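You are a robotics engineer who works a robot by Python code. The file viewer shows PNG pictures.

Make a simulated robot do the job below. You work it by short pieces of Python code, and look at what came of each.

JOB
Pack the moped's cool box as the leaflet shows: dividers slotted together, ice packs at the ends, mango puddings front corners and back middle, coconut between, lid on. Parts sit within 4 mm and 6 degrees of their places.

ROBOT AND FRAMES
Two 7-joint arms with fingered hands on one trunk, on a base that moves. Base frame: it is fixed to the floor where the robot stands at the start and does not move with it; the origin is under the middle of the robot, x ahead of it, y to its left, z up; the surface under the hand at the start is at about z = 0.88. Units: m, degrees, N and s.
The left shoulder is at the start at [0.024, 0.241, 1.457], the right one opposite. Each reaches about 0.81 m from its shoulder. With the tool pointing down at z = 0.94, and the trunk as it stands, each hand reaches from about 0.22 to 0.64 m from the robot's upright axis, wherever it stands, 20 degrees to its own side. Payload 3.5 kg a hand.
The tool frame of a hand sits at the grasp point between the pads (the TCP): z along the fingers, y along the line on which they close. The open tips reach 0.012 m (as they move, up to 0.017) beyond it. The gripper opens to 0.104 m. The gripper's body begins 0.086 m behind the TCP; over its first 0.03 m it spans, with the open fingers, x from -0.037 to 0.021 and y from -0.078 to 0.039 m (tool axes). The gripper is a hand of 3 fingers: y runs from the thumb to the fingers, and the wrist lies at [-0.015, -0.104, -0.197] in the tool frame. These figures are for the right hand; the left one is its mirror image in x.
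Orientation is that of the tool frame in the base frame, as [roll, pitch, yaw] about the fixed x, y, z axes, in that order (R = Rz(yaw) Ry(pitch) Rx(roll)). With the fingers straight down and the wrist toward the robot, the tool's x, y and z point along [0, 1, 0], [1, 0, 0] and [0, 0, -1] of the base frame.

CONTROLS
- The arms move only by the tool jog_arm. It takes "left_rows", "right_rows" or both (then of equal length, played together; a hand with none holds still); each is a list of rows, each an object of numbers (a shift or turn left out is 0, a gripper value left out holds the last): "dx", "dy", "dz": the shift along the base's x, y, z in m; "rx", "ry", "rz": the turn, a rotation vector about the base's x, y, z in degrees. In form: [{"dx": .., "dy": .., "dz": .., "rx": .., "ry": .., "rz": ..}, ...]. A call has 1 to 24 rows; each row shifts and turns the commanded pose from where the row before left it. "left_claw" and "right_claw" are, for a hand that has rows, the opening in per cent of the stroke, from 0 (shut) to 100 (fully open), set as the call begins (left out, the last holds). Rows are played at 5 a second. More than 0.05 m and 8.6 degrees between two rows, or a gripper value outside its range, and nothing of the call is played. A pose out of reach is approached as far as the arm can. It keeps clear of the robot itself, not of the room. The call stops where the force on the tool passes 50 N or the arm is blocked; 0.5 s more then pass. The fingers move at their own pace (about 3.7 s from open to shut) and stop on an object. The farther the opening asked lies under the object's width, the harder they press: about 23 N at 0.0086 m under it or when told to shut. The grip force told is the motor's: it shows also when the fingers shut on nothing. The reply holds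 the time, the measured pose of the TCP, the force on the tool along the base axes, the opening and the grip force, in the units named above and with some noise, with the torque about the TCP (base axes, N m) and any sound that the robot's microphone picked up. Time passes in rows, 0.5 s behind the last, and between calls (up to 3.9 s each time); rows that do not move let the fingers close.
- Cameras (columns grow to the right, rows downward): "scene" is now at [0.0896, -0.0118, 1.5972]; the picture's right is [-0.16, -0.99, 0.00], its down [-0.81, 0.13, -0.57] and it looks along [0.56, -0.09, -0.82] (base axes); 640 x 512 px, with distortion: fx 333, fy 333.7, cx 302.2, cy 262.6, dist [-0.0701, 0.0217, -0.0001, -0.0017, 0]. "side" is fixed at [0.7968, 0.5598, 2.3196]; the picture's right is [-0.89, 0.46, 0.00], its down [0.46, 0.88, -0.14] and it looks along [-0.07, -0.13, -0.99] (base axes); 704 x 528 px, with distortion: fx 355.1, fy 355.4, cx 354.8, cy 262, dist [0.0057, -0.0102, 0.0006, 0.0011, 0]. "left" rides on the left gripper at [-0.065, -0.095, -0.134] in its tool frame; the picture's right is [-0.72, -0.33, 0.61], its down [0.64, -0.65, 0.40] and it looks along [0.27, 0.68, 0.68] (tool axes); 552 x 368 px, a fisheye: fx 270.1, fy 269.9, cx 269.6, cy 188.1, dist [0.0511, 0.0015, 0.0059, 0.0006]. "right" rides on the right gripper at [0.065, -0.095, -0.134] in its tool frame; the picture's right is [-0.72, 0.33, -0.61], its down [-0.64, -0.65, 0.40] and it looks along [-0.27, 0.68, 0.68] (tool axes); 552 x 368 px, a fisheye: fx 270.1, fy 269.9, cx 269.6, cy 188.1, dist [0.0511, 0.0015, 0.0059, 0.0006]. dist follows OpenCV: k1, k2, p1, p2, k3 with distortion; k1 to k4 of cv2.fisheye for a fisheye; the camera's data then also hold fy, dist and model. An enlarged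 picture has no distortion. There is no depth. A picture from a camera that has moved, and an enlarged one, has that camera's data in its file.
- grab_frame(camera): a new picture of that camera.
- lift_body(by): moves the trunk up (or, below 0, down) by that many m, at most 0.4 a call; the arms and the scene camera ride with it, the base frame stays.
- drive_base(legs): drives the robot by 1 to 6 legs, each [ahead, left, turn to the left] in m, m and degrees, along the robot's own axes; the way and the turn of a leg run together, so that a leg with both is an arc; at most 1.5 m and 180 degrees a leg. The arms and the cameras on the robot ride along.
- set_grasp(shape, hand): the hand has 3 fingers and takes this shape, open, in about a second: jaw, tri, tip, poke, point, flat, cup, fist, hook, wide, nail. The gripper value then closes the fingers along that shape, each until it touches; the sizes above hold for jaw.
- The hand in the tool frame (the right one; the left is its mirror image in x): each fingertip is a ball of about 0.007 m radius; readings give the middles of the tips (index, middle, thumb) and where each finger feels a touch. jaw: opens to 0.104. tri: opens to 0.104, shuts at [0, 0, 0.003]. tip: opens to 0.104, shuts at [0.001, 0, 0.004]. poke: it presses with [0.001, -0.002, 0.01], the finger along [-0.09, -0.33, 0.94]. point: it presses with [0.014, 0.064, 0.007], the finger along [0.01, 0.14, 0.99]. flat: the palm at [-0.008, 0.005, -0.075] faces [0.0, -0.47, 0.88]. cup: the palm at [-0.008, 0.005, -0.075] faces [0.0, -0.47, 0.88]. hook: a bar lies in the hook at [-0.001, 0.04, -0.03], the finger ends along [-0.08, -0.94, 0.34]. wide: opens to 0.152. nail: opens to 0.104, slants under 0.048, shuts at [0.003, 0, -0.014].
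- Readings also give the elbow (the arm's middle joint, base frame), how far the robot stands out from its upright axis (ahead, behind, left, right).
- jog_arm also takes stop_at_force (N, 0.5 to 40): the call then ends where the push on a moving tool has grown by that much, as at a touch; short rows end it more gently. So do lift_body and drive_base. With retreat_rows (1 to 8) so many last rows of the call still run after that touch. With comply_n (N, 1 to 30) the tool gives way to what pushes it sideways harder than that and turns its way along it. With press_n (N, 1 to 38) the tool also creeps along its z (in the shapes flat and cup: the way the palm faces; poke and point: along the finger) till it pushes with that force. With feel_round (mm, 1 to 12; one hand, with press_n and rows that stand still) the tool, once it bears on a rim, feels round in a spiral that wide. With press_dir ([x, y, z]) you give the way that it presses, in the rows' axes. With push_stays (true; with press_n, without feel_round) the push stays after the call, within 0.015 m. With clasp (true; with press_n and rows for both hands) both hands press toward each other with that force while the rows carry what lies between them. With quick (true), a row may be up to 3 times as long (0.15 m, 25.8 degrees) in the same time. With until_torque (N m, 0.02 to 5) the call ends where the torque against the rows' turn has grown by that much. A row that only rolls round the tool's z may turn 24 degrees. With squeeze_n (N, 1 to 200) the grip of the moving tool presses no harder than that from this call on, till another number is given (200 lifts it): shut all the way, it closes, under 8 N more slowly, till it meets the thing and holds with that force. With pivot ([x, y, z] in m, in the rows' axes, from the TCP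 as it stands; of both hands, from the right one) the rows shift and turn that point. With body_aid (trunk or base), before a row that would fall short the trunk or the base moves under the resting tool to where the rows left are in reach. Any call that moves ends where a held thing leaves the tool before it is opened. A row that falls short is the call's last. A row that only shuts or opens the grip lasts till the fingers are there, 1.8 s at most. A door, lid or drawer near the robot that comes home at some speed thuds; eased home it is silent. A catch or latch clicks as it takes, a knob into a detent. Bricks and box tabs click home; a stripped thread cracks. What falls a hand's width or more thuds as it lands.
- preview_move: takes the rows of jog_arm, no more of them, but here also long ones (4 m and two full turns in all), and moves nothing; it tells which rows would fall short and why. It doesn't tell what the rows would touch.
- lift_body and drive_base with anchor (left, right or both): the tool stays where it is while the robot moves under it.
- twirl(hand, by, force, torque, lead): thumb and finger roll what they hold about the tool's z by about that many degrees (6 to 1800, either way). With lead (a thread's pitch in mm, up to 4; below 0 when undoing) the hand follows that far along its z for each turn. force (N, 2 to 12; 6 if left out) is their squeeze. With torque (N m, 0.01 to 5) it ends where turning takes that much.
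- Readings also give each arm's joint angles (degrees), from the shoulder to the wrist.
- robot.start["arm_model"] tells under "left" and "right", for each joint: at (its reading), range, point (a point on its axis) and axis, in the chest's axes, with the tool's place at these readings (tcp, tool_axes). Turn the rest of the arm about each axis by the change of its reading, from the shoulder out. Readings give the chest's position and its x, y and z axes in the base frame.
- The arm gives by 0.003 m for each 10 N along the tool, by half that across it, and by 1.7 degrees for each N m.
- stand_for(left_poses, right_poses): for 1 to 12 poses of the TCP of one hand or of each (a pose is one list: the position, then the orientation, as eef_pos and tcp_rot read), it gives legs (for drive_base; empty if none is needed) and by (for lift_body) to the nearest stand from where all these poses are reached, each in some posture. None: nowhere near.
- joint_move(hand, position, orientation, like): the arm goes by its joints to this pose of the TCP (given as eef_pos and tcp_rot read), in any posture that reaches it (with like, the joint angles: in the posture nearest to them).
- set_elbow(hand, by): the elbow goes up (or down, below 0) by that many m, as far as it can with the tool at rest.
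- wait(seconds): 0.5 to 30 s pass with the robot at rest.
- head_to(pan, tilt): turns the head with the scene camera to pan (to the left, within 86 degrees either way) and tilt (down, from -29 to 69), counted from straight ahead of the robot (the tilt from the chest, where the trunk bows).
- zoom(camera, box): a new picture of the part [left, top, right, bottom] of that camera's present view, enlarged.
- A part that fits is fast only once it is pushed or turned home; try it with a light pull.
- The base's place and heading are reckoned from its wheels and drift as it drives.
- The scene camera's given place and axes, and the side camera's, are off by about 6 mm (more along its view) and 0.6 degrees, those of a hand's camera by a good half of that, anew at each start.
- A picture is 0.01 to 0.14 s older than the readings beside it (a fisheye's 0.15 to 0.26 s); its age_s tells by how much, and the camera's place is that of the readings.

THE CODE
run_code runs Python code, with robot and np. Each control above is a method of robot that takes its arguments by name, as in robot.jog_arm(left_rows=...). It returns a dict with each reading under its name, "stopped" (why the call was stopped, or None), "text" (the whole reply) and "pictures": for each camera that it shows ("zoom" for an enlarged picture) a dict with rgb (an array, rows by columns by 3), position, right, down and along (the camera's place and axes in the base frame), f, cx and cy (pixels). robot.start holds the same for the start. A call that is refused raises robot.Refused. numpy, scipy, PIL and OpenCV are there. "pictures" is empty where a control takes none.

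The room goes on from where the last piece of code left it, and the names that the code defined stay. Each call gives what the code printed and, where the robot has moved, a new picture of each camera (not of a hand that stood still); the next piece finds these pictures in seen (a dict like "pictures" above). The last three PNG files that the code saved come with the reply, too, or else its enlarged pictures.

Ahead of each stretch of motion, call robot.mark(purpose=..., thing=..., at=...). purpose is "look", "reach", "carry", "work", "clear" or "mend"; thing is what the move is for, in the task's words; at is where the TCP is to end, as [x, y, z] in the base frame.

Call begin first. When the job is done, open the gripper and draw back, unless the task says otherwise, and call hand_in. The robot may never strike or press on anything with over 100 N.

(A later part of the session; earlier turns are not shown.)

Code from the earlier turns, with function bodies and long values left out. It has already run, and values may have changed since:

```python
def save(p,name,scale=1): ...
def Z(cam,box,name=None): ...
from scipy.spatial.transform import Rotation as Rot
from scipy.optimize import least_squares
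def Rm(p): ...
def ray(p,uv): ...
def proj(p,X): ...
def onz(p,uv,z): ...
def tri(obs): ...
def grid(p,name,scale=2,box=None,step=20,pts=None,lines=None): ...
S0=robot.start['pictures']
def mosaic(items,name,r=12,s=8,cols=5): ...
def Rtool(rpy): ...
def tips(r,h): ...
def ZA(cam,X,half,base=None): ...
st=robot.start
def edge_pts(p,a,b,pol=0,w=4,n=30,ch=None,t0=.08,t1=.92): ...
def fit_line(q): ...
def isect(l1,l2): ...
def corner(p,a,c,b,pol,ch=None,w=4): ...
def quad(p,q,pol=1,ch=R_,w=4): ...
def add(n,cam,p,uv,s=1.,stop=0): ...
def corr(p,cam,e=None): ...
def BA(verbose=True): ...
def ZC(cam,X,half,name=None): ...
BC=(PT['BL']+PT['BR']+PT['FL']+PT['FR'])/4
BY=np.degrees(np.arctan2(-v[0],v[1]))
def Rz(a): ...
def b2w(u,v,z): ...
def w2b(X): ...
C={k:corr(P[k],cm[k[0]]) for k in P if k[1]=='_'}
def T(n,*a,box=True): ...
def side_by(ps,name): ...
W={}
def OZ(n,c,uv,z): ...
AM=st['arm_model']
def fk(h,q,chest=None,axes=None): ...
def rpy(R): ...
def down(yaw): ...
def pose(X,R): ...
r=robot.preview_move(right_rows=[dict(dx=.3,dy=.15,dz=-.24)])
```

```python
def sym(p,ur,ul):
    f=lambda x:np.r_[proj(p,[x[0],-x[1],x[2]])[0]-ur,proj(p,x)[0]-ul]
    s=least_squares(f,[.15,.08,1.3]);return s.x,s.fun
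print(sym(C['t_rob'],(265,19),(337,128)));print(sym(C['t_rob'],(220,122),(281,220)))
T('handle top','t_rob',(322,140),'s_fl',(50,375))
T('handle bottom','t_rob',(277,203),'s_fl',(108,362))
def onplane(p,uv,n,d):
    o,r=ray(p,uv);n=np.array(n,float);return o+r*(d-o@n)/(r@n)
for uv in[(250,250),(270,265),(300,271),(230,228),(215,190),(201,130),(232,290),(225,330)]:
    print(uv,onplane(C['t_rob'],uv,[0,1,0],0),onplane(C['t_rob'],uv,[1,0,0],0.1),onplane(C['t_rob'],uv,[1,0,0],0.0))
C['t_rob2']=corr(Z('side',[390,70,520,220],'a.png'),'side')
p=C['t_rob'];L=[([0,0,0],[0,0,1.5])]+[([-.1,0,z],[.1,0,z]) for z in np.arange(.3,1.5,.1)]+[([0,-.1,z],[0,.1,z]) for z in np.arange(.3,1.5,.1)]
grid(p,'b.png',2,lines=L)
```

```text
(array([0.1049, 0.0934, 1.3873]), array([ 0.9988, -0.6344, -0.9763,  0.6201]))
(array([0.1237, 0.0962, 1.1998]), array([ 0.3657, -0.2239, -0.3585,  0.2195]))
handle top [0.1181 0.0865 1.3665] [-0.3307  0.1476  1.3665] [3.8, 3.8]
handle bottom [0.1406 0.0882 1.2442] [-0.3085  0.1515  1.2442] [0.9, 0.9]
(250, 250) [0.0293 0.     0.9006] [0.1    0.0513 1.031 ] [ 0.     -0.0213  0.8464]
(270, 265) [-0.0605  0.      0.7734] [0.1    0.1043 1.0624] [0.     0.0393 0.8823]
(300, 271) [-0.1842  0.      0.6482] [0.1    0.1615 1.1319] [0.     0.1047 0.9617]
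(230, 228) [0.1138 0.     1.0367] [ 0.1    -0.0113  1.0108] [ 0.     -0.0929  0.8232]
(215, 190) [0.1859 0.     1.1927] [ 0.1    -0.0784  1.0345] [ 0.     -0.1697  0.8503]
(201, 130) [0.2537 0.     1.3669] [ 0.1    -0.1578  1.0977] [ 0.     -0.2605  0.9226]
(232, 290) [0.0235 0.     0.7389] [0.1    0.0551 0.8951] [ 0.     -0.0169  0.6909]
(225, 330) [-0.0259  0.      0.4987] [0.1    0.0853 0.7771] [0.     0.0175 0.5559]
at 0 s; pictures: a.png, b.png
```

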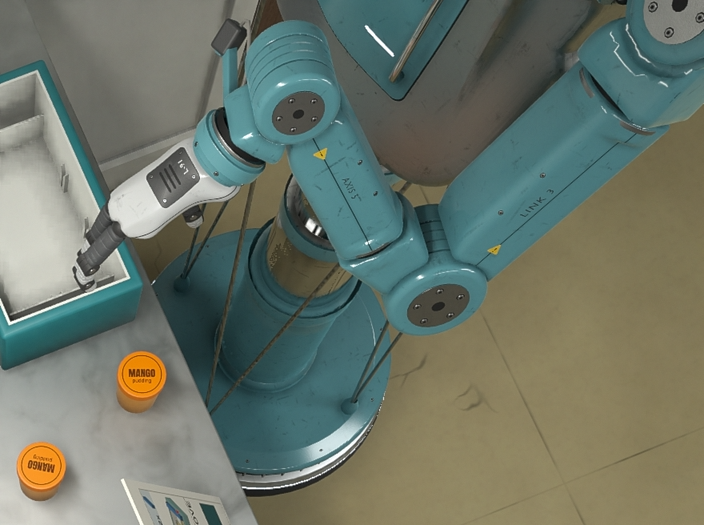

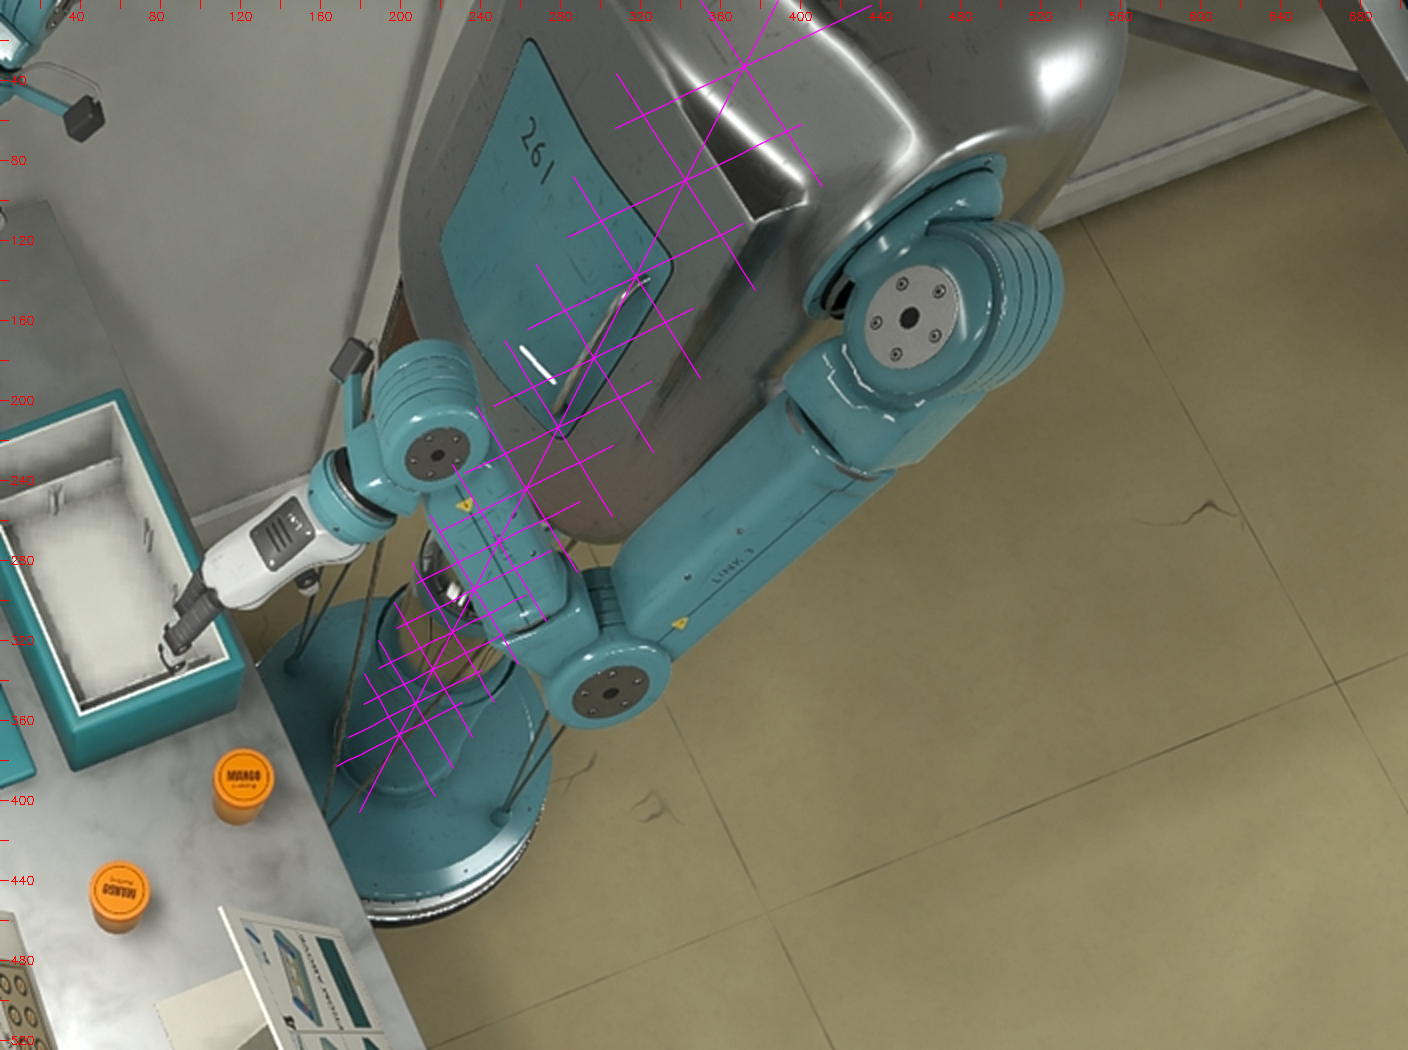

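```python
import re
p0=np.array(st['right_eef_pos'])
for z in(.94,1.2):
  for x in np.arange(.60,1.02,.03):
    d=np.array([x,-.225,z])-p0
    t=robot.preview_move(right_rows=[dict(dx=d[0],dy=d[1],dz=d[2])])['text'].split('\n')[0]
    print(z,round(x,2),t[40:230])
```

```text
0.94 0.6 
0.94 0.63 1: the arm is stretched; short by 0.013 m and 0.0 degrees; the last pose is in reach with the trunk moved by -0.1 m; with body_aid the robot looks for a place from which the rows are in reac
0.94 0.66 1: the arm is stretched; short by 0.042 m and 0.0 degrees; the last pose is in reach with the trunk moved by -0.15 m; with body_aid the robot looks for a place from which the rows are in rea
0.94 0.69 1: the arm is stretched; short by 0.069 m and 0.0 degrees; the last pose is in reach with the trunk moved by -0.25 m; with body_aid the robot looks for a place from which the rows are in rea
0.94 0.72 1: the arm is stretched; short by 0.096 m and 0.0 degrees; the last pose is in reach with the trunk moved by -0.3 m; with body_aid the robot looks for a place from which the rows are in reac
0.94 0.75 1: the arm is stretched; short by 0.123 m and 0.0 degrees; the last pose is in reach with the trunk moved by -0.25 m; with body_aid the robot looks for a place from which the rows are in rea
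0.94 0.78 1: the arm is stretched; short by 0.15 m and 0.0 degrees; the last pose is in reach with the trunk moved by -0.35 m; with body_aid the robot looks for a place from which the rows are in reac
0.94 0.81 1: the arm is stretched; short by 0.177 m and 0.0 degrees; the last pose is in reach with the trunk moved by -0.45 m; with body_aid the robot looks for a place from which the rows are in rea
0.94 0.84 1: the arm is stretched; short by 0.204 m and 0.0 degrees; no clear posture reaches the last pose from here; it does with the base 0.2 m ahead and 0.0 to the left and the trunk moved by -0.1
0.94 0.87 1: the arm is stretched; short by 0.231 m and 0.0 degrees; no clear posture reaches the last pose from here; it does with the base 0.2 m ahead and 0.0 to the left and the trunk moved by -0.3
0.94 0.9 1: the arm is stretched; short by 0.26 m and 0.0 degrees; no clear posture reaches the last pose from here; it does with the base 0.2 m ahead and 0.0 to the left and the trunk moved by -0.3;
0.94 0.93 1: the arm is stretched; short by 0.286 m and 0.0 degrees; no clear posture reaches the last pose from here; it does with the base 0.3 m ahead and 0.0 to the left and the trunk moved by -0.1
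0.94 0.96 1: the arm is stretched; short by 0.314 m and 0.0 degrees; no clear posture reaches the last pose from here; it does with the base 0.3 m ahead and 0.0 to the left and the trunk moved by -0.1
0.94 0.99 1: the arm is stretched; short by 0.342 m and 0.0 degrees; no clear posture reaches the last pose from here; it does with the base 0.3 m ahead and 0.0 to the left and the trunk moved by -0.3
0.94 1.02 1: the arm is stretched; short by 0.37 m and 0.0 degrees; no clear posture reaches the last pose from here; it does with the base 0.3 m ahead and 0.0 to the left and the trunk moved by -0.3;
1.2 0.6 
1.2 0.63 
1.2 0.66 
1.2 0.69 
1.2 0.72 1: the arm is stretched; short by 0.011 m and 0.0 degrees; the last pose is in reach with the trunk moved by -0.1 m; with body_aid the robot looks for a place from which the rows are in reac
1.2 0.75 1: the arm is stretched; short by 0.043 m and 0.0 degrees; no clear posture reaches the last pose from here; it does with the base 0.1 m ahead and 0.0 to the left; with body_aid the robot lo
1.2 0.78 1: the arm is stretched; short by 0.074 m and 0.0 degrees; no clear posture reaches the last pose from here; it does with the base 0.1 m ahead and 0.0 to the left and the trunk moved by -0.1
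1.2 0.81 1: the arm is stretched; short by 0.104 m and 0.0 degrees; no clear posture reaches the last pose from here; it does with the base 0.2 m ahead and 0.0 to the left; with body_aid the robot lo
1.2 0.84 1: the arm is stretched; short by 0.135 m and 0.0 degrees; no clear posture reaches the last pose from here; it does with the base 0.2 m ahead and 0.0 to the left; with body_aid the robot lo
1.2 0.87 1: the arm is stretched; short by 0.165 m and 0.0 degrees; no clear posture reaches the last pose from here; it does with the base 0.2 m ahead and 0.0 to the left and the trunk moved by -0.1
1.2 0.9 1: the arm is stretched; short by 0.196 m and 0.0 degrees; no clear posture reaches the last pose from here; it does with the base 0.3 m ahead and 0.0 to the left; with body_aid the robot lo
1.2 0.93 1: the arm is stretched; short by 0.227 m and 0.0 degrees; no clear posture reaches the last pose from here; it does with the base 0.3 m ahead and 0.0 to the left; with body_aid the robot lo
1.2 0.96 1: the arm is stretched; short by 0.258 m and 0.0 degrees; no clear posture reaches the last pose from here; it does with the base 0.3 m ahead and 0.0 to the left; with body_aid the robot lo
1.2 0.99 1: the arm is stretched; short by 0.286 m and 0.0 degrees; no clear posture reaches the last pose from here; it does with the base 0.45 m ahead and 0.0 to the left; with body_aid the robot l
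1.2 1.02 1: the arm is stretched; short by 0.317 m and 0.0 degrees; no clear posture reaches the last pose from here; it does with the base 0.45 m ahead and 0.0 to the left; with body_aid the robot l
at 0 s; pictures: scene, side
```

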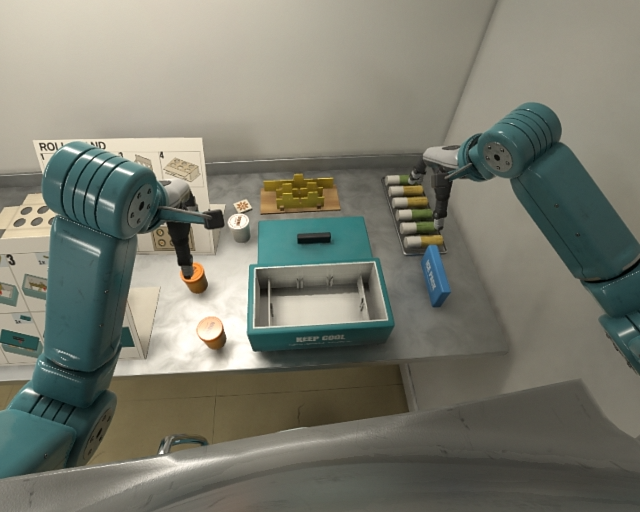

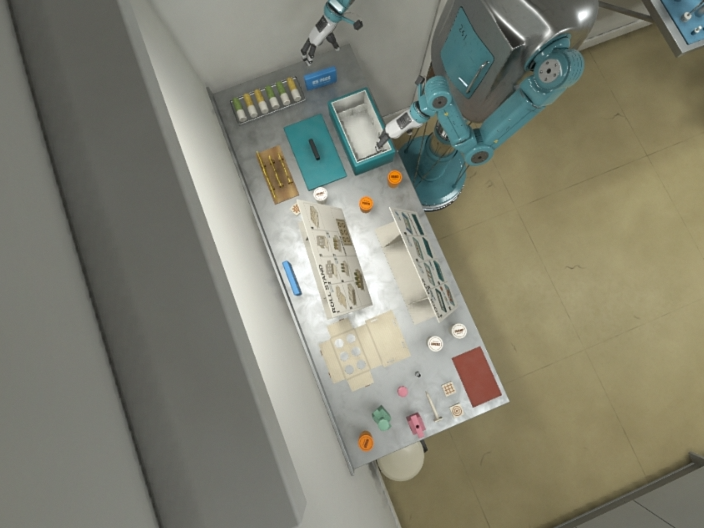

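```python
# all planning in the table (box) frame: u back, v left
LIM={h:np.array(AM[h]['range']) for h in AM}
def chest_of(u,v,hd,z=1.457):
    A=Rz(hd)@Rot.from_euler('y',.67,degrees=True).as_matrix();return np.array([u,v,z])+Rz(hd)@[.005,.004,0],A.T
def rodr(a,th):
    K=np.array([[0,-a[2],a[1]],[a[2],0,-a[0]],[-a[1],a[0],0]]);return np.eye(3)+np.sin(th)*K+(1-np.cos(th))*K@K
_AM={h:(np.array(AM[h]['point']),np.array([np.array(a)/np.linalg.norm(a) for a in AM[h]['axis']]),np.array(AM[h]['at']),np.array(AM[h]['tcp']),Rot.from_matrix(np.array(AM[h]['tool_axes']).T).as_matrix()) for h in AM}
def FK(h,q,ch):
    Pp,Ax,at,tc,ta=_AM[h];R=np.array(ch[1]).T;t=np.array(ch[0],float);pts=np.zeros((7,3));ax=np.zeros((7,3))
    for i in range(7):
        pts[i]=R@Pp[i]+t;ax[i]=R@Ax[i];Ri=rodr(Ax[i],np.radians(q[i]-at[i]));t=R@(Pp[i]-Ri@Pp[i])+t;R=R@Ri
    return R@tc+t,R@ta,pts,ax
def IK(h,X,R,ch,q0,it=60):
    q=np.array(q0,float)
    for k in range(it):
        x,Rt,pts,ax=FK(h,q,ch);e=np.r_[X-x,.3*Rot.from_matrix(R@Rt.T).as_rotvec()]
        if np.linalg.norm(e)<1e-4:break
        J=np.vstack([np.cross(ax,x-pts).T,.3*ax.T])
        for _ in range(2):
            dq=np.degrees(J.T@np.linalg.solve(J@J.T+1e-4*np.eye(6),e))
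            bad=((q<=LIM[h][:,0])&(dq<0))|((q>=LIM[h][:,1])&(dq>0))
            if not bad.any():break
            J[:,bad]=0
        m=np.abs(dq).max()
        if m>15:dq*=15/m
        q=np.clip(q+dq,*LIM[h].T)
    return q,np.linalg.norm(e)
def spheres(h,q,ch):
    x,R,p,ax=FK(h,q,ch);S=[];s=1 if h=='right' else -1
    for t in np.linspace(0,1,6):S.append(('upper',p[1]+(p[3]-p[1])*t,.055))
    for k in(-.03,0,.03):S.append(('elbow',p[3]+ax[3]*k,.06))
    for t in np.linspace(0,1,10):S.append(('fore',p[3]+(p[5]-p[3])*t,.042))
    for k in(-.015,.015):S.append(('wrist',p[5]+ax[5]*k,.043))
    for c,r in[([-.015,-.075,-.16],.038),([-.008,-.045,-.12],.032),([-.003,-.015,-.095],.028),([-.003,.015,-.085],.026),([0,-.045,-.07],.02)]:S.append(('hand',x+R@(np.array(c)*[s,1,1]),r))
    S.append(('cam',x+R@np.array([.068*s,-.102,-.141]),.022))
    return S
def dquad(X,a,b,d):
    e1=b-a;e2=d-a;l1=np.linalg.norm(e1);l2=np.linalg.norm(e2);e1=e1/l1;e2=e2/l2
    Y=X-a;return np.linalg.norm(Y-np.clip(Y@e1,0,l1)[:,None]*e1-np.clip(Y@e2,0,l2)[:,None]*e2,axis=1)
def dbox(X,lo,hi): return np.linalg.norm(np.maximum(np.maximum(np.array(lo)-X,X-np.array(hi)),0),axis=1)
A_=np.array
OBST={'table':lambda X:dbox(X,[-.123,-.44,.84],[.53,1.217,.88]),'back':lambda X:.528-X[:,0],'rwall':lambda X:X[:,1]+.45,
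'box':lambda X:dbox(X,[-.087,-.151,.88],[.087,.151,.985]),
'cool':lambda X:dquad(X,A_([-.092,.39,.885]),A_([-.092,.812,.885]),A_([.059,.39,1.147]))-.003,
'roll':lambda X:dquad(X,A_([.191,.258,.884]),A_([.223,.678,.884]),A_([.341,.247,1.145]))-.003}
def clear(h,q,ch):
    S=spheres(h,q,ch);X=A_([s[1] for s in S]);r=A_([s[2] for s in S]);best=(9,)
    for k,f in OBST.items():
        d=f(X)-r;i=d.argmin()
        if d[i]<best[0]:best=(round(float(d[i]),3),S[i][0],k)
    return best
def marg(h,q): return round(float(np.minimum(q-LIM[h][:,0],LIM[h][:,1]-q).min()),0)
def sim(h,q,ch,wps,pr=True):
    x0,R0,_,_=FK(h,q,ch);out=[]
    for n,X,R in wps:
        X=A_(X,float);w=Rot.from_matrix(R@R0.T).as_rotvec();N=int(max(np.linalg.norm(X-x0)/.04,np.linalg.norm(w)/.14))+1;cl=(9,);mg=999;er=0
        for t in np.arange(1,N+1)/N:
            q,e=IK(h,x0+(X-x0)*t,Rot.from_rotvec(w*t).as_matrix()@R0,ch,q,20);cl=min(cl,clear(h,q,ch));mg=min(mg,marg(h,q));er=max(er,e)
        x0,R0=X,R;out.append((cl[0],mg,er))
        if pr:print(' ',n,q.round(0),'err %.3f'%er,'marg',mg,cl,'elbow',FK(h,q,ch)[2][3].round(2))
    return q,out
def Rx(a): return Rot.from_euler('x',a,degrees=True).as_matrix()
def Ry(a): return Rot.from_euler('y',a,degrees=True).as_matrix()
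qR=A_(st['right_joint angles']);qL=A_(st['left_joint angles'])
for stand in[(-.28,.1,45,1.40),(-.29,.15,35,1.33),(-.28,.2,25,1.30)]:
    ch=chest_of(*stand);print(stand,'left idle',clear('left',qL,ch),'right',clear('right',qR,ch))
    sim('right',qR,ch,[('F up',[.35,-.018,1.05],down(0)),('F',[.35,-.018,.937],down(0)),('F up',[.35,-.018,1.05],down(0)),('box up',[-.0366,.0366,1.06],down(90)),('box',[-.0366,.0366,.947],down(90)),('box up',[-.0366,.0366,1.06],down(90)),('L up',[.43,.018,1.03],down(0)),('L',[.43,.018,.937],down(0)),('up',[0,0,1.06],down(0)),('in',[0,0,.947],down(0)),('up',[0,0,1.06],down(0)),('ice',[.064,-.3,.96],down(-90)),('icein',[0,-.123,1.0],down(-90))])
for stand in[(-.28,.1,-45,1.40),(-.29,.1,-35,1.33),(-.30,.15,-60,1.40)]:
    ch=chest_of(*stand);print(stand,'left',clear('left',qL,ch),'right idle',clear('right',qR,ch))
    sim('left',qL,ch,[('F up',[.35,-.018,1.05],down(0)),('F',[.35,-.018,.937],down(0)),('F up',[.35,-.018,1.05],down(0)),('box up',[-.0366,-.0366,1.06],down(-90)),('box',[-.0366,-.0366,.947],down(-90)),('box up',[-.0366,.0366,1.06],down(-90)),('L up',[.43,.018,1.03],down(0)),('L',[.43,.018,.937],down(0)),('up',[0,0,1.06],down(0)),('in',[0,0,.947],down(0)),('up',[0,0,1.06],down(0)),('ice',[.064,-.3,.96],down(-90)),('icein',[0,-.123,1.0],down(-90))])
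```

```text
e [-55.   8.  43. 125.   3. -94. 108.] err 0.075 marg 0.0 (0.037, 'hand', 'box') elbow [-0.22 -0.26  1.22]
  icein [ -41.  -13.   16.  144.  -36. -115.  103.] err 0.014 marg 0.0 (0.049, 'hand', 'box') elbow [-0.26 -0.13  1.16]
(-0.29, 0.15, 35, 1.33) left idle (0.038, 'hand', 'cool') right (0.039, 'hand', 'roll')
  F up [  5.  57.   6. 108.  34. -83.  45.] err 0.000 marg 30.0 (0.065, 'hand', 'roll') elbow [ 0.05 -0.21  1.17]
  F [  1.  49.  -0.  97.  24. -67.  45.] err 0.000 marg 37.0 (0.067, 'elbow', 'box') elbow [ 0.02 -0.2   1.13]
  F up [  5.  57.   6. 108.  34. -83.  45.] err 0.000 marg 32.0 (0.081, 'elbow', 'box') elbow [ 0.05 -0.21  1.17]
  box up [-64.  50.  44. 144.  93. -60. -44.] err 0.077 marg 0.0 (0.065, 'elbow', 'rwall') elbow [-0.12 -0.32  1.24]
  box [-62.  47.  14. 144.  56. -45. -36.] err 0.060 marg 0.0 (0.002, 'hand', 'box') elbow [-0.14 -0.31  1.21]
  box up [-66.  52.  45. 144.  94. -59. -44.] err 0.077 marg 0.0 (0.023, 'hand', 'box') elbow [-0.11 -0.32  1.24]
  L up [-65. 119.  32.  83.  64. -38.  78.] err 0.059 marg 0.0 (0.057, 'hand', 'back') elbow [ 0.14 -0.15  1.37]
  L [-66. 143.  -4.  82.  46. -12. 128.] err 0.039 marg 0.0 (0.057, 'hand', 'back') elbow [ 0.16 -0.05  1.4 ]
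  up [-66. 147.  31. 144.  55. -82. 155.] err 0.155 marg 0.0 (0.059, 'hand', 'box') elbow [ 0.16 -0.01  1.41]
  in [-45.  48. -29. 144. -34. -83.  94.] err 0.132 marg 0.0 (-0.021, 'hand', 'box') elbow [-0.12 -0.28  1.16]
  up [-43.  12. -33. 144. -62. -88.  63.] err 0.147 marg 0.0 (-0.02, 'hand', 'box') elbow [-0.26 -0.18  1.1 ]
  ice [ -58.   27.   48.  129.   18. -102.  109.] err 0.142 marg 0.0 (-0.02, 'hand', 'box') elbow [-0.22 -0.28  1.18]
  icein [ -49.   69.   10.  144.   47. -115.  172.] err 0.053 marg 0.0 (0.034, 'hand', 'box') elbow [-0.02 -0.3   1.24]
(-0.28, 0.2, 25, 1.3) left idle (-0.023, 'hand', 'cool') right (0.04, 'elbow', 'box')
  F up [ 23.  53.  -6. 103.  36. -86.  36.] err 0.000 marg 29.0 (0.046, 'elbow', 'box') elbow [ 0.03 -0.18  1.14]
  F [ 14.  47.  -8.  94.  28. -69.  36.] err 0.000 marg 35.0 (0.038, 'elbow', 'box') elbow [ 0.   -0.17  1.1 ]
  F up [ 23.  53.  -6. 103.  36. -86.  36.] err 0.000 marg 29.0 (0.049, 'elbow', 'box') elbow [ 0.03 -0.18  1.14]
  box up [-45.  49.  46. 144. 100. -82. -42.] err 0.063 marg 0.0 (0.081, 'elbow', 'box') elbow [-0.16 -0.27  1.16]
  box [-53.  41.  24. 144.  72. -66. -51.] err 0.052 marg 0.0 (0.002, 'hand', 'box') elbow [-0.22 -0.26  1.15]
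  box up [-55.  54.  50. 144. 102. -74. -44.] err 0.063 marg 0.0 (0.03, 'hand', 'box') elbow [-0.16 -0.29  1.19]
  L up [-66. 129.  35.  78.  76. -35.  65.] err 0.044 marg 0.0 (0.057, 'hand', 'back') elbow [ 0.11 -0.13  1.36]
  L [-66. 147.   3.  79.  50. -11. 118.] err 0.031 marg 0.0 (0.057, 'hand', 'back') elbow [ 0.13 -0.05  1.37]
  up [ 21. 119. -53. 144.  54. -37.  83.] err 0.145 marg 0.0 (0.083, 'hand', 'box') elbow [-0.06 -0.26  1.42]
  in [  36.   78. -116.  144.  -25.  -83.  126.] err 0.131 marg 0.0 (-0.028, 'hand', 'box') elbow [ 0.   -0.25  1.22]
  up [ 51. 113. -75. 144.  59. -48.  70.] err 0.145 marg 0.0 (-0.026, 'hand', 'box') elbow [-0.1  -0.29  1.37]
  ice [ 102.  127. -126.  126.   36.  -92.  124.] err 0.137 marg 0.0 (0.049, 'hand', 'box') elbow [-0.19 -0.3   1.25]
  icein [ 114.   93. -147.  144.   61. -110.  172.] err 0.065 marg 0.0 (0.042, 'hand', 'box') elbow [-0.02 -0.27  1.28]
(-0.28, 0.1, -45, 1.4) left (0.091, 'elbow', 'box') right idle (-0.038, 'hand', 'rwall')
  F up [ 28.  16.  -7.  90.  -9. -91.  46.] err 0.000 marg 3.0 (0.087, 'elbow', 'box') elbow [0.08 0.2  1.15]
  F [ 23.  14.  -9.  73. -13. -71.  53.] err 0.000 marg 31.0 (0.091, 'elbow', 'box') elbow [0.06 0.2  1.14]
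  F up [ 28.  16.  -7.  90.  -9. -91.  46.] err 0.000 marg 24.0 (0.093, 'elbow', 'box') elbow [0.08 0.2  1.15]
  box up [  2.  23. -37. 142.  18. -89.   7.] err 0.000 marg 2.0 (0.005, 'elbow', 'cool') elbow [0.   0.31 1.12]
  box [ -7.  26. -40. 124.  13. -64.   2.] err 0.000 marg 7.0 (-0.009, 'elbow', 'cool') elbow [-0.02  0.35  1.12]
  box up [ -4.  41. -36. 144.  26. -75.  11.] err 0.038 marg 0.0 (-0.042, 'elbow', 'cool') elbow [0.04 0.38 1.16]
  L up [ 35.  31. -17.  73.   7. -77.  51.] err 0.026 marg 0.0 (-0.04, 'elbow', 'cool') elbow [0.14 0.24 1.2 ]
  L [ 34.  26. -20.  55.   3. -60.  55.] err 0.000 marg 43.0 (0.057, 'hand', 'back') elbow [0.12 0.22 1.19]
  up [  -9.   -5.  -43.  134.  -54. -115.   57.] err 0.000 marg 0.0 (0.031, 'elbow', 'cool') elbow [-0.14  0.24  1.1 ]
  in [-15.   1. -39. 117. -46. -96.  74.] err 0.000 marg 7.0 (0.012, 'hand', 'box') elbow [-0.14  0.29  1.1 ]
  up [  -9.   -5.  -43.  134.  -54. -115.   57.] err 0.000 marg 0.0 (0.05, 'hand', 'box') elbow [-0.14  0.24  1.1 ]
  ice [ 40.  -5. -41.  56.  28. -54. -11.] err 0.000 marg 4.0 (0.057, 'hand', 'box') elbow [0.03 0.08 1.18]
  icein [ 13.  18. -41. 116.  21. -75.   4.] err 0.000 marg 24.0 (0.049, 'hand', 'box') elbow [0.02 0.25 1.12]
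(-0.29, 0.1, -35, 1.33) left (0.032, 'elbow', 'box') right idle (-0.004, 'hand', 'rwall')
  F up [ 44.   9. -15.  80.  -9. -94.  42.] err 0.000 marg 3.0 (0.036, 'elbow', 'box') elbow [0.08 0.19 1.13]
  F [ 37.   8. -17.  68. -11. -77.  48.] err 0.000 marg 26.0 (0.054, 'elbow', 'box') elbow [0.05 0.2  1.1 ]
  F up [ 44.   9. -15.  80.  -9. -94.  42.] err 0.000 marg 21.0 (0.059, 'elbow', 'box') elbow [0.08 0.19 1.13]
  box up [  18.   11.  -37.  140.   28. -106.    4.] err 0.000 marg 4.0 (0.047, 'elbow', 'box') elbow [-0.02  0.26  1.05]
  box [  5.  18. -41. 128.  21. -81.  -4.] err 0.000 marg 7.0 (-0.001, 'elbow', 'cool') elbow [-0.05  0.33  1.04]
  box up [  15.   22.  -30.  144.   41. -103.    4.] err 0.035 marg 0.0 (-0.016, 'elbow', 'cool') elbow [0.   0.32 1.06]
  L up [ 51.  14. -15.  60.  -2. -79.  39.] err 0.021 marg 0.0 (-0.032, 'elbow', 'cool') elbow [0.11 0.2  1.17]
  L [ 49.  12. -16.  46.  -4. -63.  43.] err 0.000 marg 35.0 (0.057, 'hand', 'back') elbow [0.1  0.2  1.15]
  up [  -3.  -21.  -44.  134.  -63. -115.   35.] err 0.000 marg 0.0 (0.016, 'elbow', 'box') elbow [-0.2   0.18  1.05]
  in [-13. -11. -40. 123. -52. -97.  53.] err 0.000 marg 6.0 (0.012, 'hand', 'box') elbow [-0.21  0.25  1.04]
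  up [  -3.  -21.  -44.  134.  -63. -115.   35.] err 0.000 marg 0.0 (0.049, 'elbow', 'box') elbow [-0.2   0.18  1.05]
  ice [ 45. -22. -25.  49.  18. -63. -25.] err 0.000 marg 1.0 (0.011, 'elbow', 'box') elbow [-0.03  0.06  1.15]
  icein [ 14.  -6. -30. 115.  16. -94. -18.] err 0.000 marg 5.0 (0.01, 'elbow', 'box') elbow [-0.08  0.2   1.04]
(-0.3, 0.15, -60, 1.4) left (0.091, 'elbow', 'box') right idle (-0.006, 'hand', 'rwall')
  F up [ 20.  23.   6.  94.  -8. -93.  48.] err 0.000 marg 2.0 (0.08, 'elbow', 'box') elbow [0.09 0.21 1.15]
  F [ 16.  20.   4.  78. -12. -73.  55.] err 0.000 marg 29.0 (0.088, 'elbow', 'box') elbow [0.07 0.21 1.14]
  F up [ 20.  23.   6.  94.  -8. -93.  48.] err 0.000 marg 22.0 (0.091, 'elbow', 'box') elbow [0.09 0.21 1.15]
  box up [ -4.  25. -26. 143.  16. -89.  12.] err 0.000 marg 1.0 (0.003, 'elbow', 'cool') elbow [0.03 0.31 1.12]
  box [-13.  26. -28. 125.  10. -63.   8.] err 0.000 marg 6.0 (-0.014, 'elbow', 'cool') elbow [0.01 0.35 1.12]
  box up [-13.  43. -24. 144.  23. -72.  19.] err 0.045 marg 0.0 (-0.048, 'elbow', 'cool') elbow [0.08 0.37 1.17]
  L up [ 24.  44.  -9.  78.  13. -78.  59.] err 0.034 marg 0.0 (-0.024, 'elbow', 'cool') elbow [0.16 0.26 1.21]
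  L [ 24.  38. -12.  61.   8. -62.  61.] err 0.000 marg 42.0 (0.057, 'hand', 'back') elbow [0.14 0.24 1.19]
  up [  -9.   -8.  -31.  135.  -56. -115.   57.] err 0.000 marg 0.0 (0.032, 'elbow', 'cool') elbow [-0.14  0.25  1.1 ]
  in [-17.  -4. -27. 118. -48. -96.  76.] err 0.000 marg 6.0 (0.012, 'hand', 'box') elbow [-0.14  0.29  1.11]
  up [  -9.   -8.  -31.  135.  -56. -115.   57.] err 0.000 marg 0.0 (0.05, 'hand', 'box') elbow [-0.14  0.25  1.1 ]
  ice [ 38.   4. -29.  60.  26. -55.  -9.] err 0.000 marg 4.0 (0.057, 'hand', 'box') elbow [0.03 0.08 1.17]
  icein [  7.  20. -27. 118.  19. -75.   5.] err 0.000 marg 26.0 (0.049, 'hand', 'box') elbow [0.03 0.25 1.12]
at 0 s; pictures: none, as the robot has not moved
```

```python
import itertools,time
t0=time.time()
def divw(s,tu):
    return [('F up',[.35,.018+s*-tu*.0366*1,1.02],down(0)),('F',[.35,.018-s*tu*.0366,.937],down(0)),('F up',[.35,.018-s*tu*.0366,1.03],down(0)),('box up',[tu*.0366,.0366,1.06],down(90*s)),('box',[tu*.0366,.0366,.947],down(90*s)),('box up',[tu*.0366,-.0366,1.06],down(90*s)),('L up',[.43,.018,1.02],down(0)),('L',[.43,.018,.937],down(0)),('L up',[.43,.018,1.02],down(0)),('up',[0,0,1.06],down(0)),('in',[0,0,.947],down(0))]
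res=[]
for u,v,hd,z in itertools.product([-.27,-.31],[0.0,.1,.2],[25,40,55],[1.40,1.457,1.51]):
    ch=chest_of(u,v,hd,z)
    if np.linalg.norm(FK('right',qR,ch)[2][1]-[.326,.003,1.134])>.578: continue
    q,o=sim('right',qR,ch,divw(1,1),False);o=A_(o)
    if o[:,2].max()<.002: res.append((u,v,hd,z,o[:-1,0].min(),o[:,1].min()))
for r in sorted(res,key=lambda r:-r[5]):print(r)
print(time.time()-t0)
```

```text
(-0.27, 0.0, 40, 1.457, np.float64(-0.014), np.float64(3.0))
(-0.27, 0.0, 55, 1.51, np.float64(0.012), np.float64(2.0))
(-0.27, 0.1, 40, 1.51, np.float64(0.012), np.float64(0.0))
(-0.27, 0.2, 40, 1.51, np.float64(0.012), np.float64(0.0))
(-0.31, 0.1, 55, 1.51, np.float64(0.012), np.float64(0.0))
3.2146081924438477
at 0 s; pictures: none, as the robot has not moved
```

```python
def swivels(h,X,R,ch,q0,step=6,n=45):
    q,e=IK(h,X,R,ch,q0)
    if e>1e-3: return []
    out=[q]
    for sg in(1,-1):
        qq=q.copy();prev=None
        for k in range(n):
            x,Rt,pts,ax=FK(h,qq,ch);J=np.vstack([np.cross(ax,x-pts).T,ax.T]);nv=np.linalg.svd(J)[2][-1]
            if prev is None: nv=nv*sg*np.sign(nv[2])
            elif nv@prev<0: nv=-nv
            prev=nv;q2=qq+nv*step
            if marg(h,q2)<0:break
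            qq,e=IK(h,X,R,ch,q2,8)
            if e>1e-3:break
            out.append(qq)
    return out
QN={'left':A_([20,35,-15,100,15,-75,30.]),'right':A_([20,35,-15,100,15,-75,30.])}
def best(h,X,R,ch,minc=.01):
    qs=swivels(h,A_(X,float),R,ch,QN[h],10,25)
    c=[(marg(h,q),clear(h,q,ch),q) for q in qs];c=[x for x in c if x[1][0]>minc]
    return max(c,key=lambda x:min(x[0],20)+min(x[1][0],.06)*300) if c else None
t0=time.time()
for h,s in(('right',1),('left',-1)):
  res=[]
  for u,v,hd,z in itertools.product([-.26,-.30],[0.0,.1,.2,.3,.4],[20,35,50,65],[1.36,1.41,1.457,1.51]):
    ch=chest_of(u,v,hd*s,z);sh=FK(h,qR,ch)[2][1]
    if np.linalg.norm(sh-[.326,.018-s*.015,1.134])>.572: continue
    if np.linalg.norm(sh-[-.104,-s*.015,1.25])<.24: continue
    ms=[]
    for X,R in[([0,0,1.05],down(0)),([.0366,-s*.0366,1.05],down(90*s)),([.0366,-s*.0366,.947],down(90*s)),([0,0,.947],down(0)),([.43,.018,.937],down(0))]:
        b=best(h,X,R,ch)
        if b is None:break
        ms.append(b[0])
    else: res.append((min(ms),u,v,hd*s,z,ms))
  print(h)
  for r in sorted(res,reverse=True)[:14]:print(r)
print(time.time()-t0)
r=robot.preview_move(right_rows=[dict(dx=.05)]);print(r.keys(),r['text'])
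```

```text
right
(11.0, -0.26, 0.0, 50, 1.51, [12.0, 11.0, 31.0, 31.0, 44.0])
(10.0, -0.26, 0.2, 50, 1.51, [10.0, 14.0, 20.0, 22.0, 51.0])
(8.0, -0.26, 0.4, 35, 1.41, [8.0, 10.0, 19.0, 13.0, 45.0])
(8.0, -0.26, 0.0, 65, 1.51, [10.0, 8.0, 21.0, 23.0, 57.0])
(8.0, -0.3, 0.0, 65, 1.51, [8.0, 14.0, 22.0, 23.0, 45.0])
(7.0, -0.26, 0.2, 35, 1.51, [7.0, 23.0, 43.0, 22.0, 33.0])
(7.0, -0.26, 0.1, 50, 1.51, [7.0, 14.0, 23.0, 22.0, 53.0])
(7.0, -0.3, 0.1, 65, 1.51, [7.0, 9.0, 16.0, 22.0, 48.0])
(6.0, -0.26, 0.4, 35, 1.36, [6.0, 6.0, 15.0, 10.0, 58.0])
(6.0, -0.26, 0.0, 35, 1.457, [7.0, 6.0, 27.0, 27.0, 36.0])
(6.0, -0.3, 0.4, 35, 1.36, [6.0, 6.0, 16.0, 12.0, 38.0])
(6.0, -0.3, 0.1, 50, 1.51, [6.0, 20.0, 22.0, 20.0, 33.0])
(5.0, -0.26, 0.2, 65, 1.51, [14.0, 5.0, 12.0, 17.0, 34.0])
(5.0, -0.26, 0.1, 65, 1.51, [9.0, 5.0, 11.0, 20.0, 46.0])
left
(12.0, -0.3, 0.1, -65, 1.51, [17.0, 12.0, 31.0, 28.0, 39.0])
(11.0, -0.26, 0.0, -50, 1.51, [13.0, 11.0, 32.0, 31.0, 50.0])
(10.0, -0.3, 0.2, -65, 1.457, [11.0, 10.0, 29.0, 20.0, 37.0])
(9.0, -0.26, 0.1, -65, 1.51, [19.0, 9.0, 29.0, 25.0, 53.0])
(9.0, -0.3, 0.1, -50, 1.457, [16.0, 9.0, 29.0, 26.0, 34.0])
(8.0, -0.26, 0.0, -65, 1.51, [10.0, 8.0, 20.0, 23.0, 55.0])
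(8.0, -0.3, 0.0, -65, 1.51, [8.0, 13.0, 21.0, 24.0, 50.0])
(7.0, -0.26, 0.1, -35, 1.41, [11.0, 7.0, 23.0, 20.0, 34.0])
(6.0, -0.26, 0.2, -50, 1.41, [6.0, 9.0, 25.0, 13.0, 39.0])
(6.0, -0.26, 0.2, -65, 1.457, [10.0, 6.0, 27.0, 18.0, 50.0])
(6.0, -0.26, 0.0, -35, 1.457, [8.0, 6.0, 26.0, 28.0, 42.0])
(4.0, -0.26, 0.1, -50, 1.457, [16.0, 4.0, 25.0, 24.0, 46.0])
(2.0, -0.3, 0.2, -65, 1.41, [6.0, 2.0, 20.0, 16.0, 53.0])
(2.0, -0.3, 0.1, -65, 1.457, [8.0, 2.0, 23.0, 24.0, 59.0])
5.312771558761597
dict_keys(['stopped', 'text', 'every row is in reach', 'right fingertips at the last pose, as now bent (base frame)', 'pictures']) every row is in reach
right fingertips at the last pose, as now bent (base frame): [[0.592, -0.29, 1.175], [0.593, -0.307, 1.174], [0.475, -0.296, 1.176]]
at 0 s; pictures: scene, side
```

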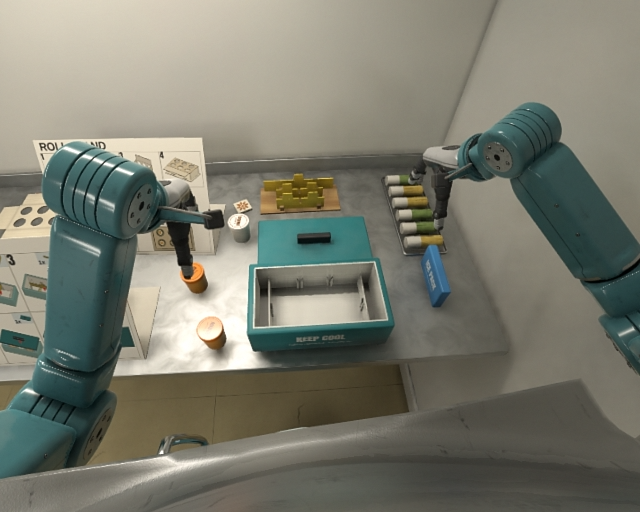

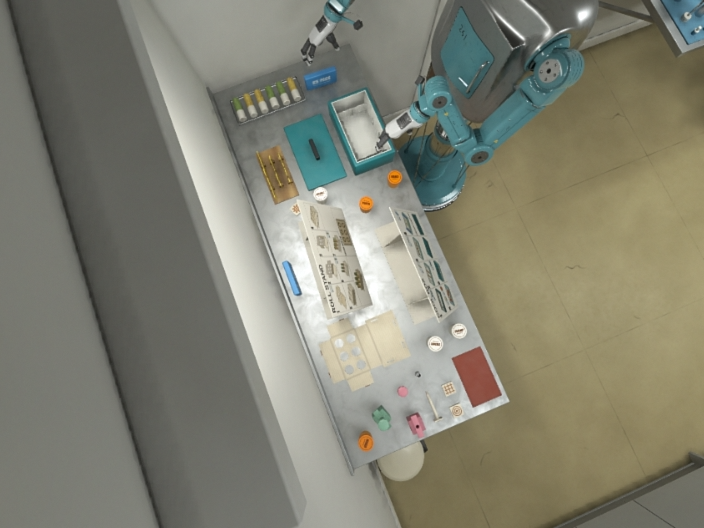

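```python
CUR=st
def pv(h,stand,wps,cur=None):
    cur=cur or CUR
    ch=chest_of(*stand);A=A_(ch[1]).T;A0=A_(cur['chest axes']).T;c0=A_(cur['chest position'])
    x0=A_(cur[h+'_eef_pos']);R0=Rtool(cur[h+'_tcp_rot']);rows=[]
    for n,X,R in wps:
        X=A0@A.T@(A_(X)-ch[0])+c0;R=Rot.from_matrix(A0@A.T@R).as_matrix()
        d=X-x0;w=np.degrees(Rot.from_matrix(R@R0.T).as_rotvec());x0,R0=X,R
        rows.append(dict(zip(['dx','dy','dz','rx','ry','rz'],map(float,np.r_[d,w]))))
    return robot.preview_move(**{h+'_rows':rows})['text'].split('\n')[0]
def dv():
    o=[]
    for u,v in((.35,.0366),(.39,-.0366)):
        o+=[('up',[u,-.016,1.0],down(0)),('g',[u,-.016,.937],down(0)),('up',[u,-.016,1.03],down(0)),('bup',[.0366,v,1.055],down(90)),('in',[.0366,v,.947],down(90)),('bup',[.0366,v,1.02],down(90))]
    return o+[('up',[.43,.02,1.0],down(0)),('g',[.43,.02,.937],down(0)),('up',[.43,.02,1.03],down(0)),('bup',[0,0,1.055],down(0)),('in',[0,0,.947],down(0)),('bup',[0,0,1.03],down(0))]
for stand in[(-.265,.2,35,1.50),(-.265,.15,30,1.457),(-.265,.05,35,1.49),(-.265,.0,45,1.51),(-.265,.1,40,1.52),(-.265,.25,40,1.51),(-.265,.15,45,1.55)]:
    print(stand,pv('right',stand,dv())[:400]);ch=chest_of(*stand);print('   reach',np.linalg.norm(FK('right',qR,ch)[2][1]-[.326,.005,1.134]))
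r=robot.grab_frame(camera='right');print(r.keys())
```

```text
(-0.265, 0.2, 35, 1.5) every row is in reach
   reach 0.5684555596196936
(-0.265, 0.15, 30, 1.457) right hand would fall short: row 16, 18 (row 16: joint 4 at its end (1 is at the shoulder); short by 0.082 m and 0.0 degrees; the last pose is in reach with the trunk moved by 0.05 m; with body_aid the robot looks for a place from which the rows are in reach)
   reach 0.5566942208726527
(-0.265, 0.05, 35, 1.49) right hand would fall short: row 16, 18 (row 16: the arm would meet the robot's body; short by 0.019 m and 0.0 degrees; the last pose is in reach with the trunk moved by 0.05 m; with body_aid the robot looks for a place from which the rows are in reach)
   reach 0.5777055047362778
(-0.265, 0.0, 45, 1.51) right hand would fall short: row 16 (row 16: the arm would meet the robot's body; short by 0.018 m and 0.0 degrees; the last pose is in reach with the trunk moved by 0.05 m; with body_aid the robot looks for a place from which the rows are in reach)
   reach 0.5744547798332413
(-0.265, 0.1, 40, 1.52) every row is in reach
   reach 0.5744453018238137
(-0.265, 0.25, 40, 1.51) right hand would fall short: row 16 (row 16: the arm would meet the robot's body; short by 0.012 m and 0.0 degrees; another posture of the arm reaches the last pose; with body_aid the robot looks for a place from which the rows are in reach)
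   reach 0.5690710608614304
(-0.265, 0.15, 45, 1.55) every row is in reach
   reach 0.5811999391189768
dict_keys(['stopped', 'text', 'taken', 'pictures'])
at 0 s; pictures: scene, side
```

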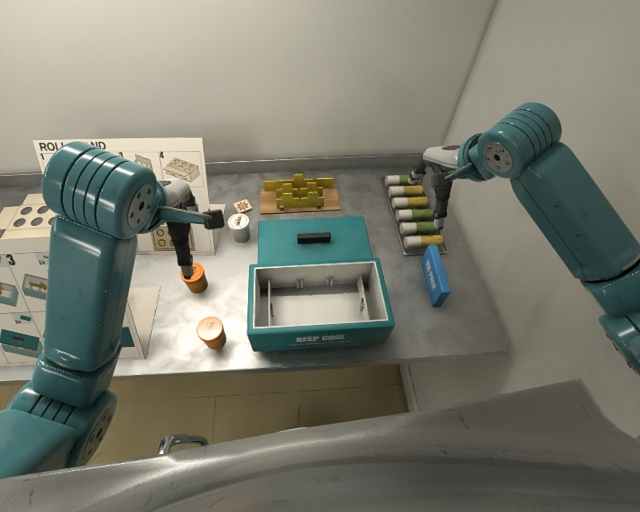

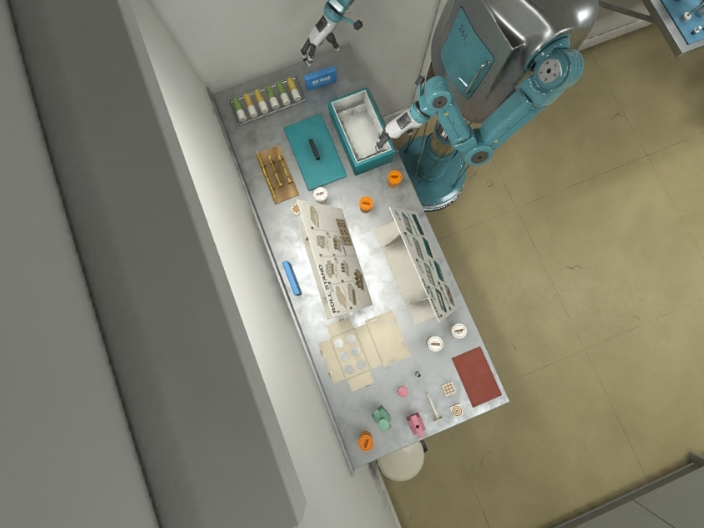

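```python
TF=A_([BC[0],BC[1],BY,0.])   # table frame as seen in the (drifting) reading frame: x, y, yaw, dz
def t2o(X): return A_([TF[0],TF[1],TF[3]])+Rz(TF[2])@A_(X,float)
def o2t(X): return Rz(TF[2]).T@(A_(X,float)-[TF[0],TF[1],TF[3]])
def upd(r):
    global CUR
    CUR={**CUR,**{k:v for k,v in r.items() if k!='pictures'}};return r
def tool(h): return o2t(CUR[h+'_eef_pos']),Rz(TF[2]).T@Rtool(CUR[h+'_tcp_rot'])
def chest(): return o2t(CUR['chest position']),(Rz(TF[2]).T@A_(CUR['chest axes']).T).T
def stand():
    x,y,a=CUR['robot x, y, heading'];return np.r_[o2t([x,y,0])[:2],a-TF[2],CUR['chest position'][2]]
def show(h,r=None):
    X,R=tool(h);q=A_(CUR[h+'_joint angles'])
    print(h,'tcp',X,'rot',(Rot.from_matrix(R@down(0).T).as_euler('xyz',degrees=True)).round(1),'F',(Rz(TF[2]).T@CUR[h+'_force']).round(1),'T',(Rz(TF[2]).T@CUR[h+'_wrist_torque']).round(2),'w',CUR[h+'_grip_width'],CUR[h+'_finger_force'],'q',q.round(0),clear(h,q,chest()),'t',CUR['time_s'])
    if r is not None:
        ex={k:v for k,v in r.items() if k not in st.keys()}
        if r['stopped'] or ex: print('   stopped:',r['stopped'],ex)
def leg_to(s,g):
    d=(Rz(s[2]).T@np.r_[A_(g[:2])-s[:2],0])[:2];th=np.radians(g[2]-s[2])
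    if abs(th)>1e-4:
        V=A_([[np.sin(th),-(1-np.cos(th))],[1-np.cos(th),np.sin(th)]])/th;d=np.linalg.solve(V,d)
    return [float(d[0]),float(d[1]),float(np.degrees(th))]
def mark(purpose,thing,X): robot.mark(purpose=purpose,thing=thing,at=[round(float(x),4) for x in t2o(X)])
for s_ in[(-.265,.17,37,1.51),(-.275,.17,35,1.51),(-.255,.17,39,1.51),(-.275,.19,35,1.50),(-.255,.19,38,1.50)]:print(s_,pv('right',s_,dv())[:120])
mark('reach','first short divider',[.3495,-.016,.9375])
r=upd(robot.lift_body(by=.045));print(r['text'])
lg=leg_to(A_([-.4402,.0505,-BY]),[-.33,.135,36.5]);print(lg)
r=upd(robot.drive_base(legs=[lg]));print(r['stopped'],stand(),chest());show('right',r);show('left')
```

```text
(-0.265, 0.17, 37, 1.51) every row is in reach
(-0.275, 0.17, 35, 1.51) every row is in reach
(-0.255, 0.17, 39, 1.51) every row is in reach
(-0.275, 0.19, 35, 1.5) every row is in reach
(-0.255, 0.19, 38, 1.5) every row is in reach
time_s: 1.1
left_eef_pos: [0.4226, 0.1188, 1.2609]
left_tcp_rot: [-179.8, 0.1, 90.0]
left_force: [-0.5, -0.8, 0.0]
left_wrist_torque: [-0.02, 0.0, 0.01]
left_grip_width: 0.1037
left_finger_force: 0.2
left_shape: jaw
left_fingertips: [[-0.0062, 0.0582, 0.0024], [0.0114, 0.0591, 0.0033], [0.0009, -0.059, 0.0023]]
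left_joint angles: [25.7, 1.0, -23.9, 125.1, -4.1, -114.0, 22.0]
left_elbow: [0.1762, 0.2383, 1.2404]
right_eef_pos: [0.484, -0.2951, 1.2221]
right_tcp_rot: [-180.0, 0.0, 89.9]
right_force: [-0.5, 0.0, 0.4]
right_wrist_torque: [0.0, 0.01, 0.0]
right_grip_width: 0.1035
right_finger_force: 0.1
right_shape: jaw
right_fingertips: [[0.0058, 0.0583, 0.0035], [-0.011, 0.0589, 0.0032], [0.0001, -0.0592, 0.0011]]
right_joint angles: [27.1, 39.9, -18.9, 111.6, 32.7, -86.1, 27.9]
right_elbow: [0.1546, -0.4268, 1.3015]
trunk travel left (down, up): [-0.596, 0.158]
robot x, y, heading: [-0.0015, -0.0038, 0.1]
stands out: [0.56, 0.24, 0.3, 0.503]
chest position: [0.0015, -0.0003, 1.5022]
chest axes: [[1.0, 0.0, -0.0057], [0.0, 1.0, 0.0], [0.0057, 0.0, 1.0]]
head pan, tilt: [-9.1, 55.3]
[0.1347732732714441, 0.04001787796355451, 31.114103411136284]
None [-0.3326  0.1354 36.1859  1.502 ] (array([-0.3297,  0.1344,  1.502 ]), array([[ 0.8084,  0.5886, -0.0056],
       [-0.5886,  0.8084,  0.0003],
       [ 0.0046,  0.003 ,  1.    ]]))
right tcp [0.2341 0.1794 1.2229] rot [ 0.1  0.1 36. ] F [ 0.1 -0.5  0. ] T [ 0.    0.   -0.03] w 0.1037 0.0 q [ 27.  40. -19. 112.  33. -86.  28.] (0.168, 'hand', 'roll') t 3.6
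left tcp [-0.0584  0.4762  1.2622] rot [-0.   0.  36.1] F [-0.5  0.1 -0.2] T [ 0.01  0.04 -0.04] w 0.1037 0.1 q [  26.    1.  -24.  125.   -4. -114.   22.] (0.198, 'hand', 'cool') t 3.6
at 4 s; pictures: scene, right, left, side
```

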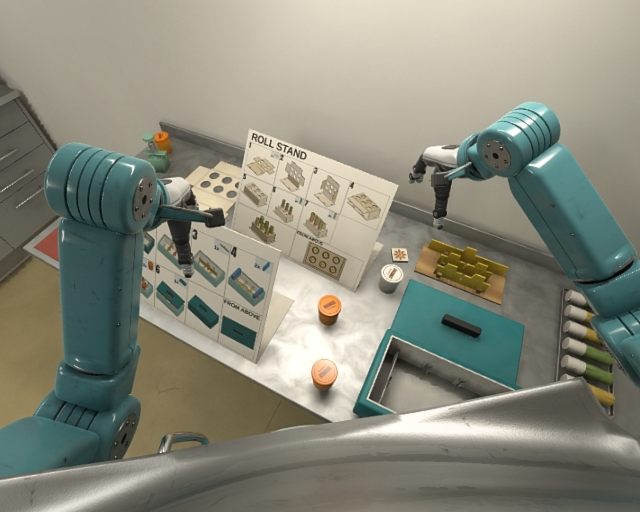

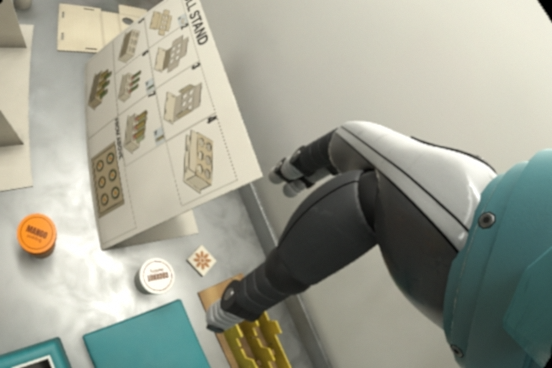

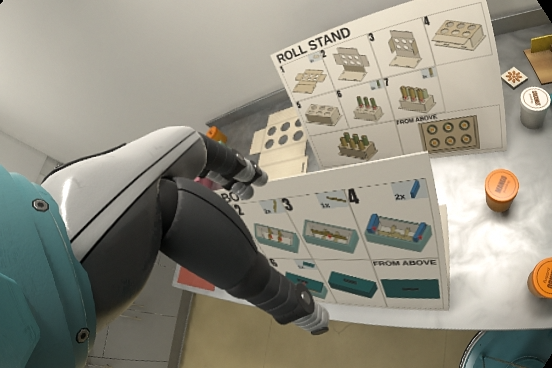

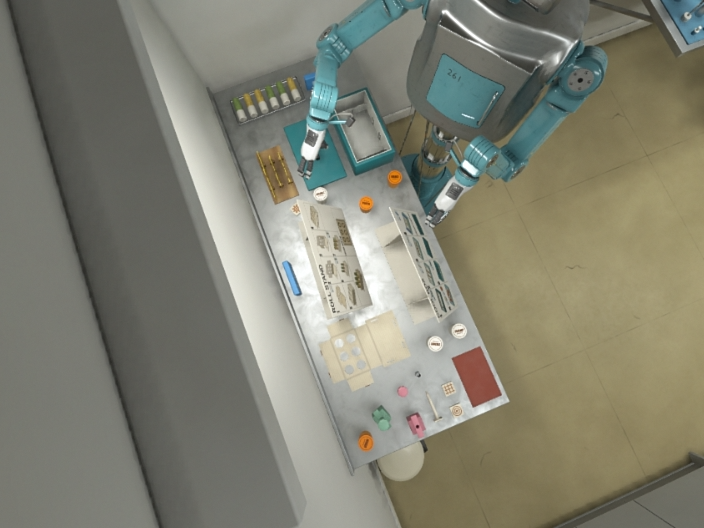

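```python
z=Z('left',[235,150,465,320],'a.png')
C['t_rob3']=corr(Z('side',[370,80,500,200],'b.png'),'side')
z=Z('scene',[130,220,290,370],'c.png')
```

```text
at 4 s; pictures: a.png, b.png, c.png
```

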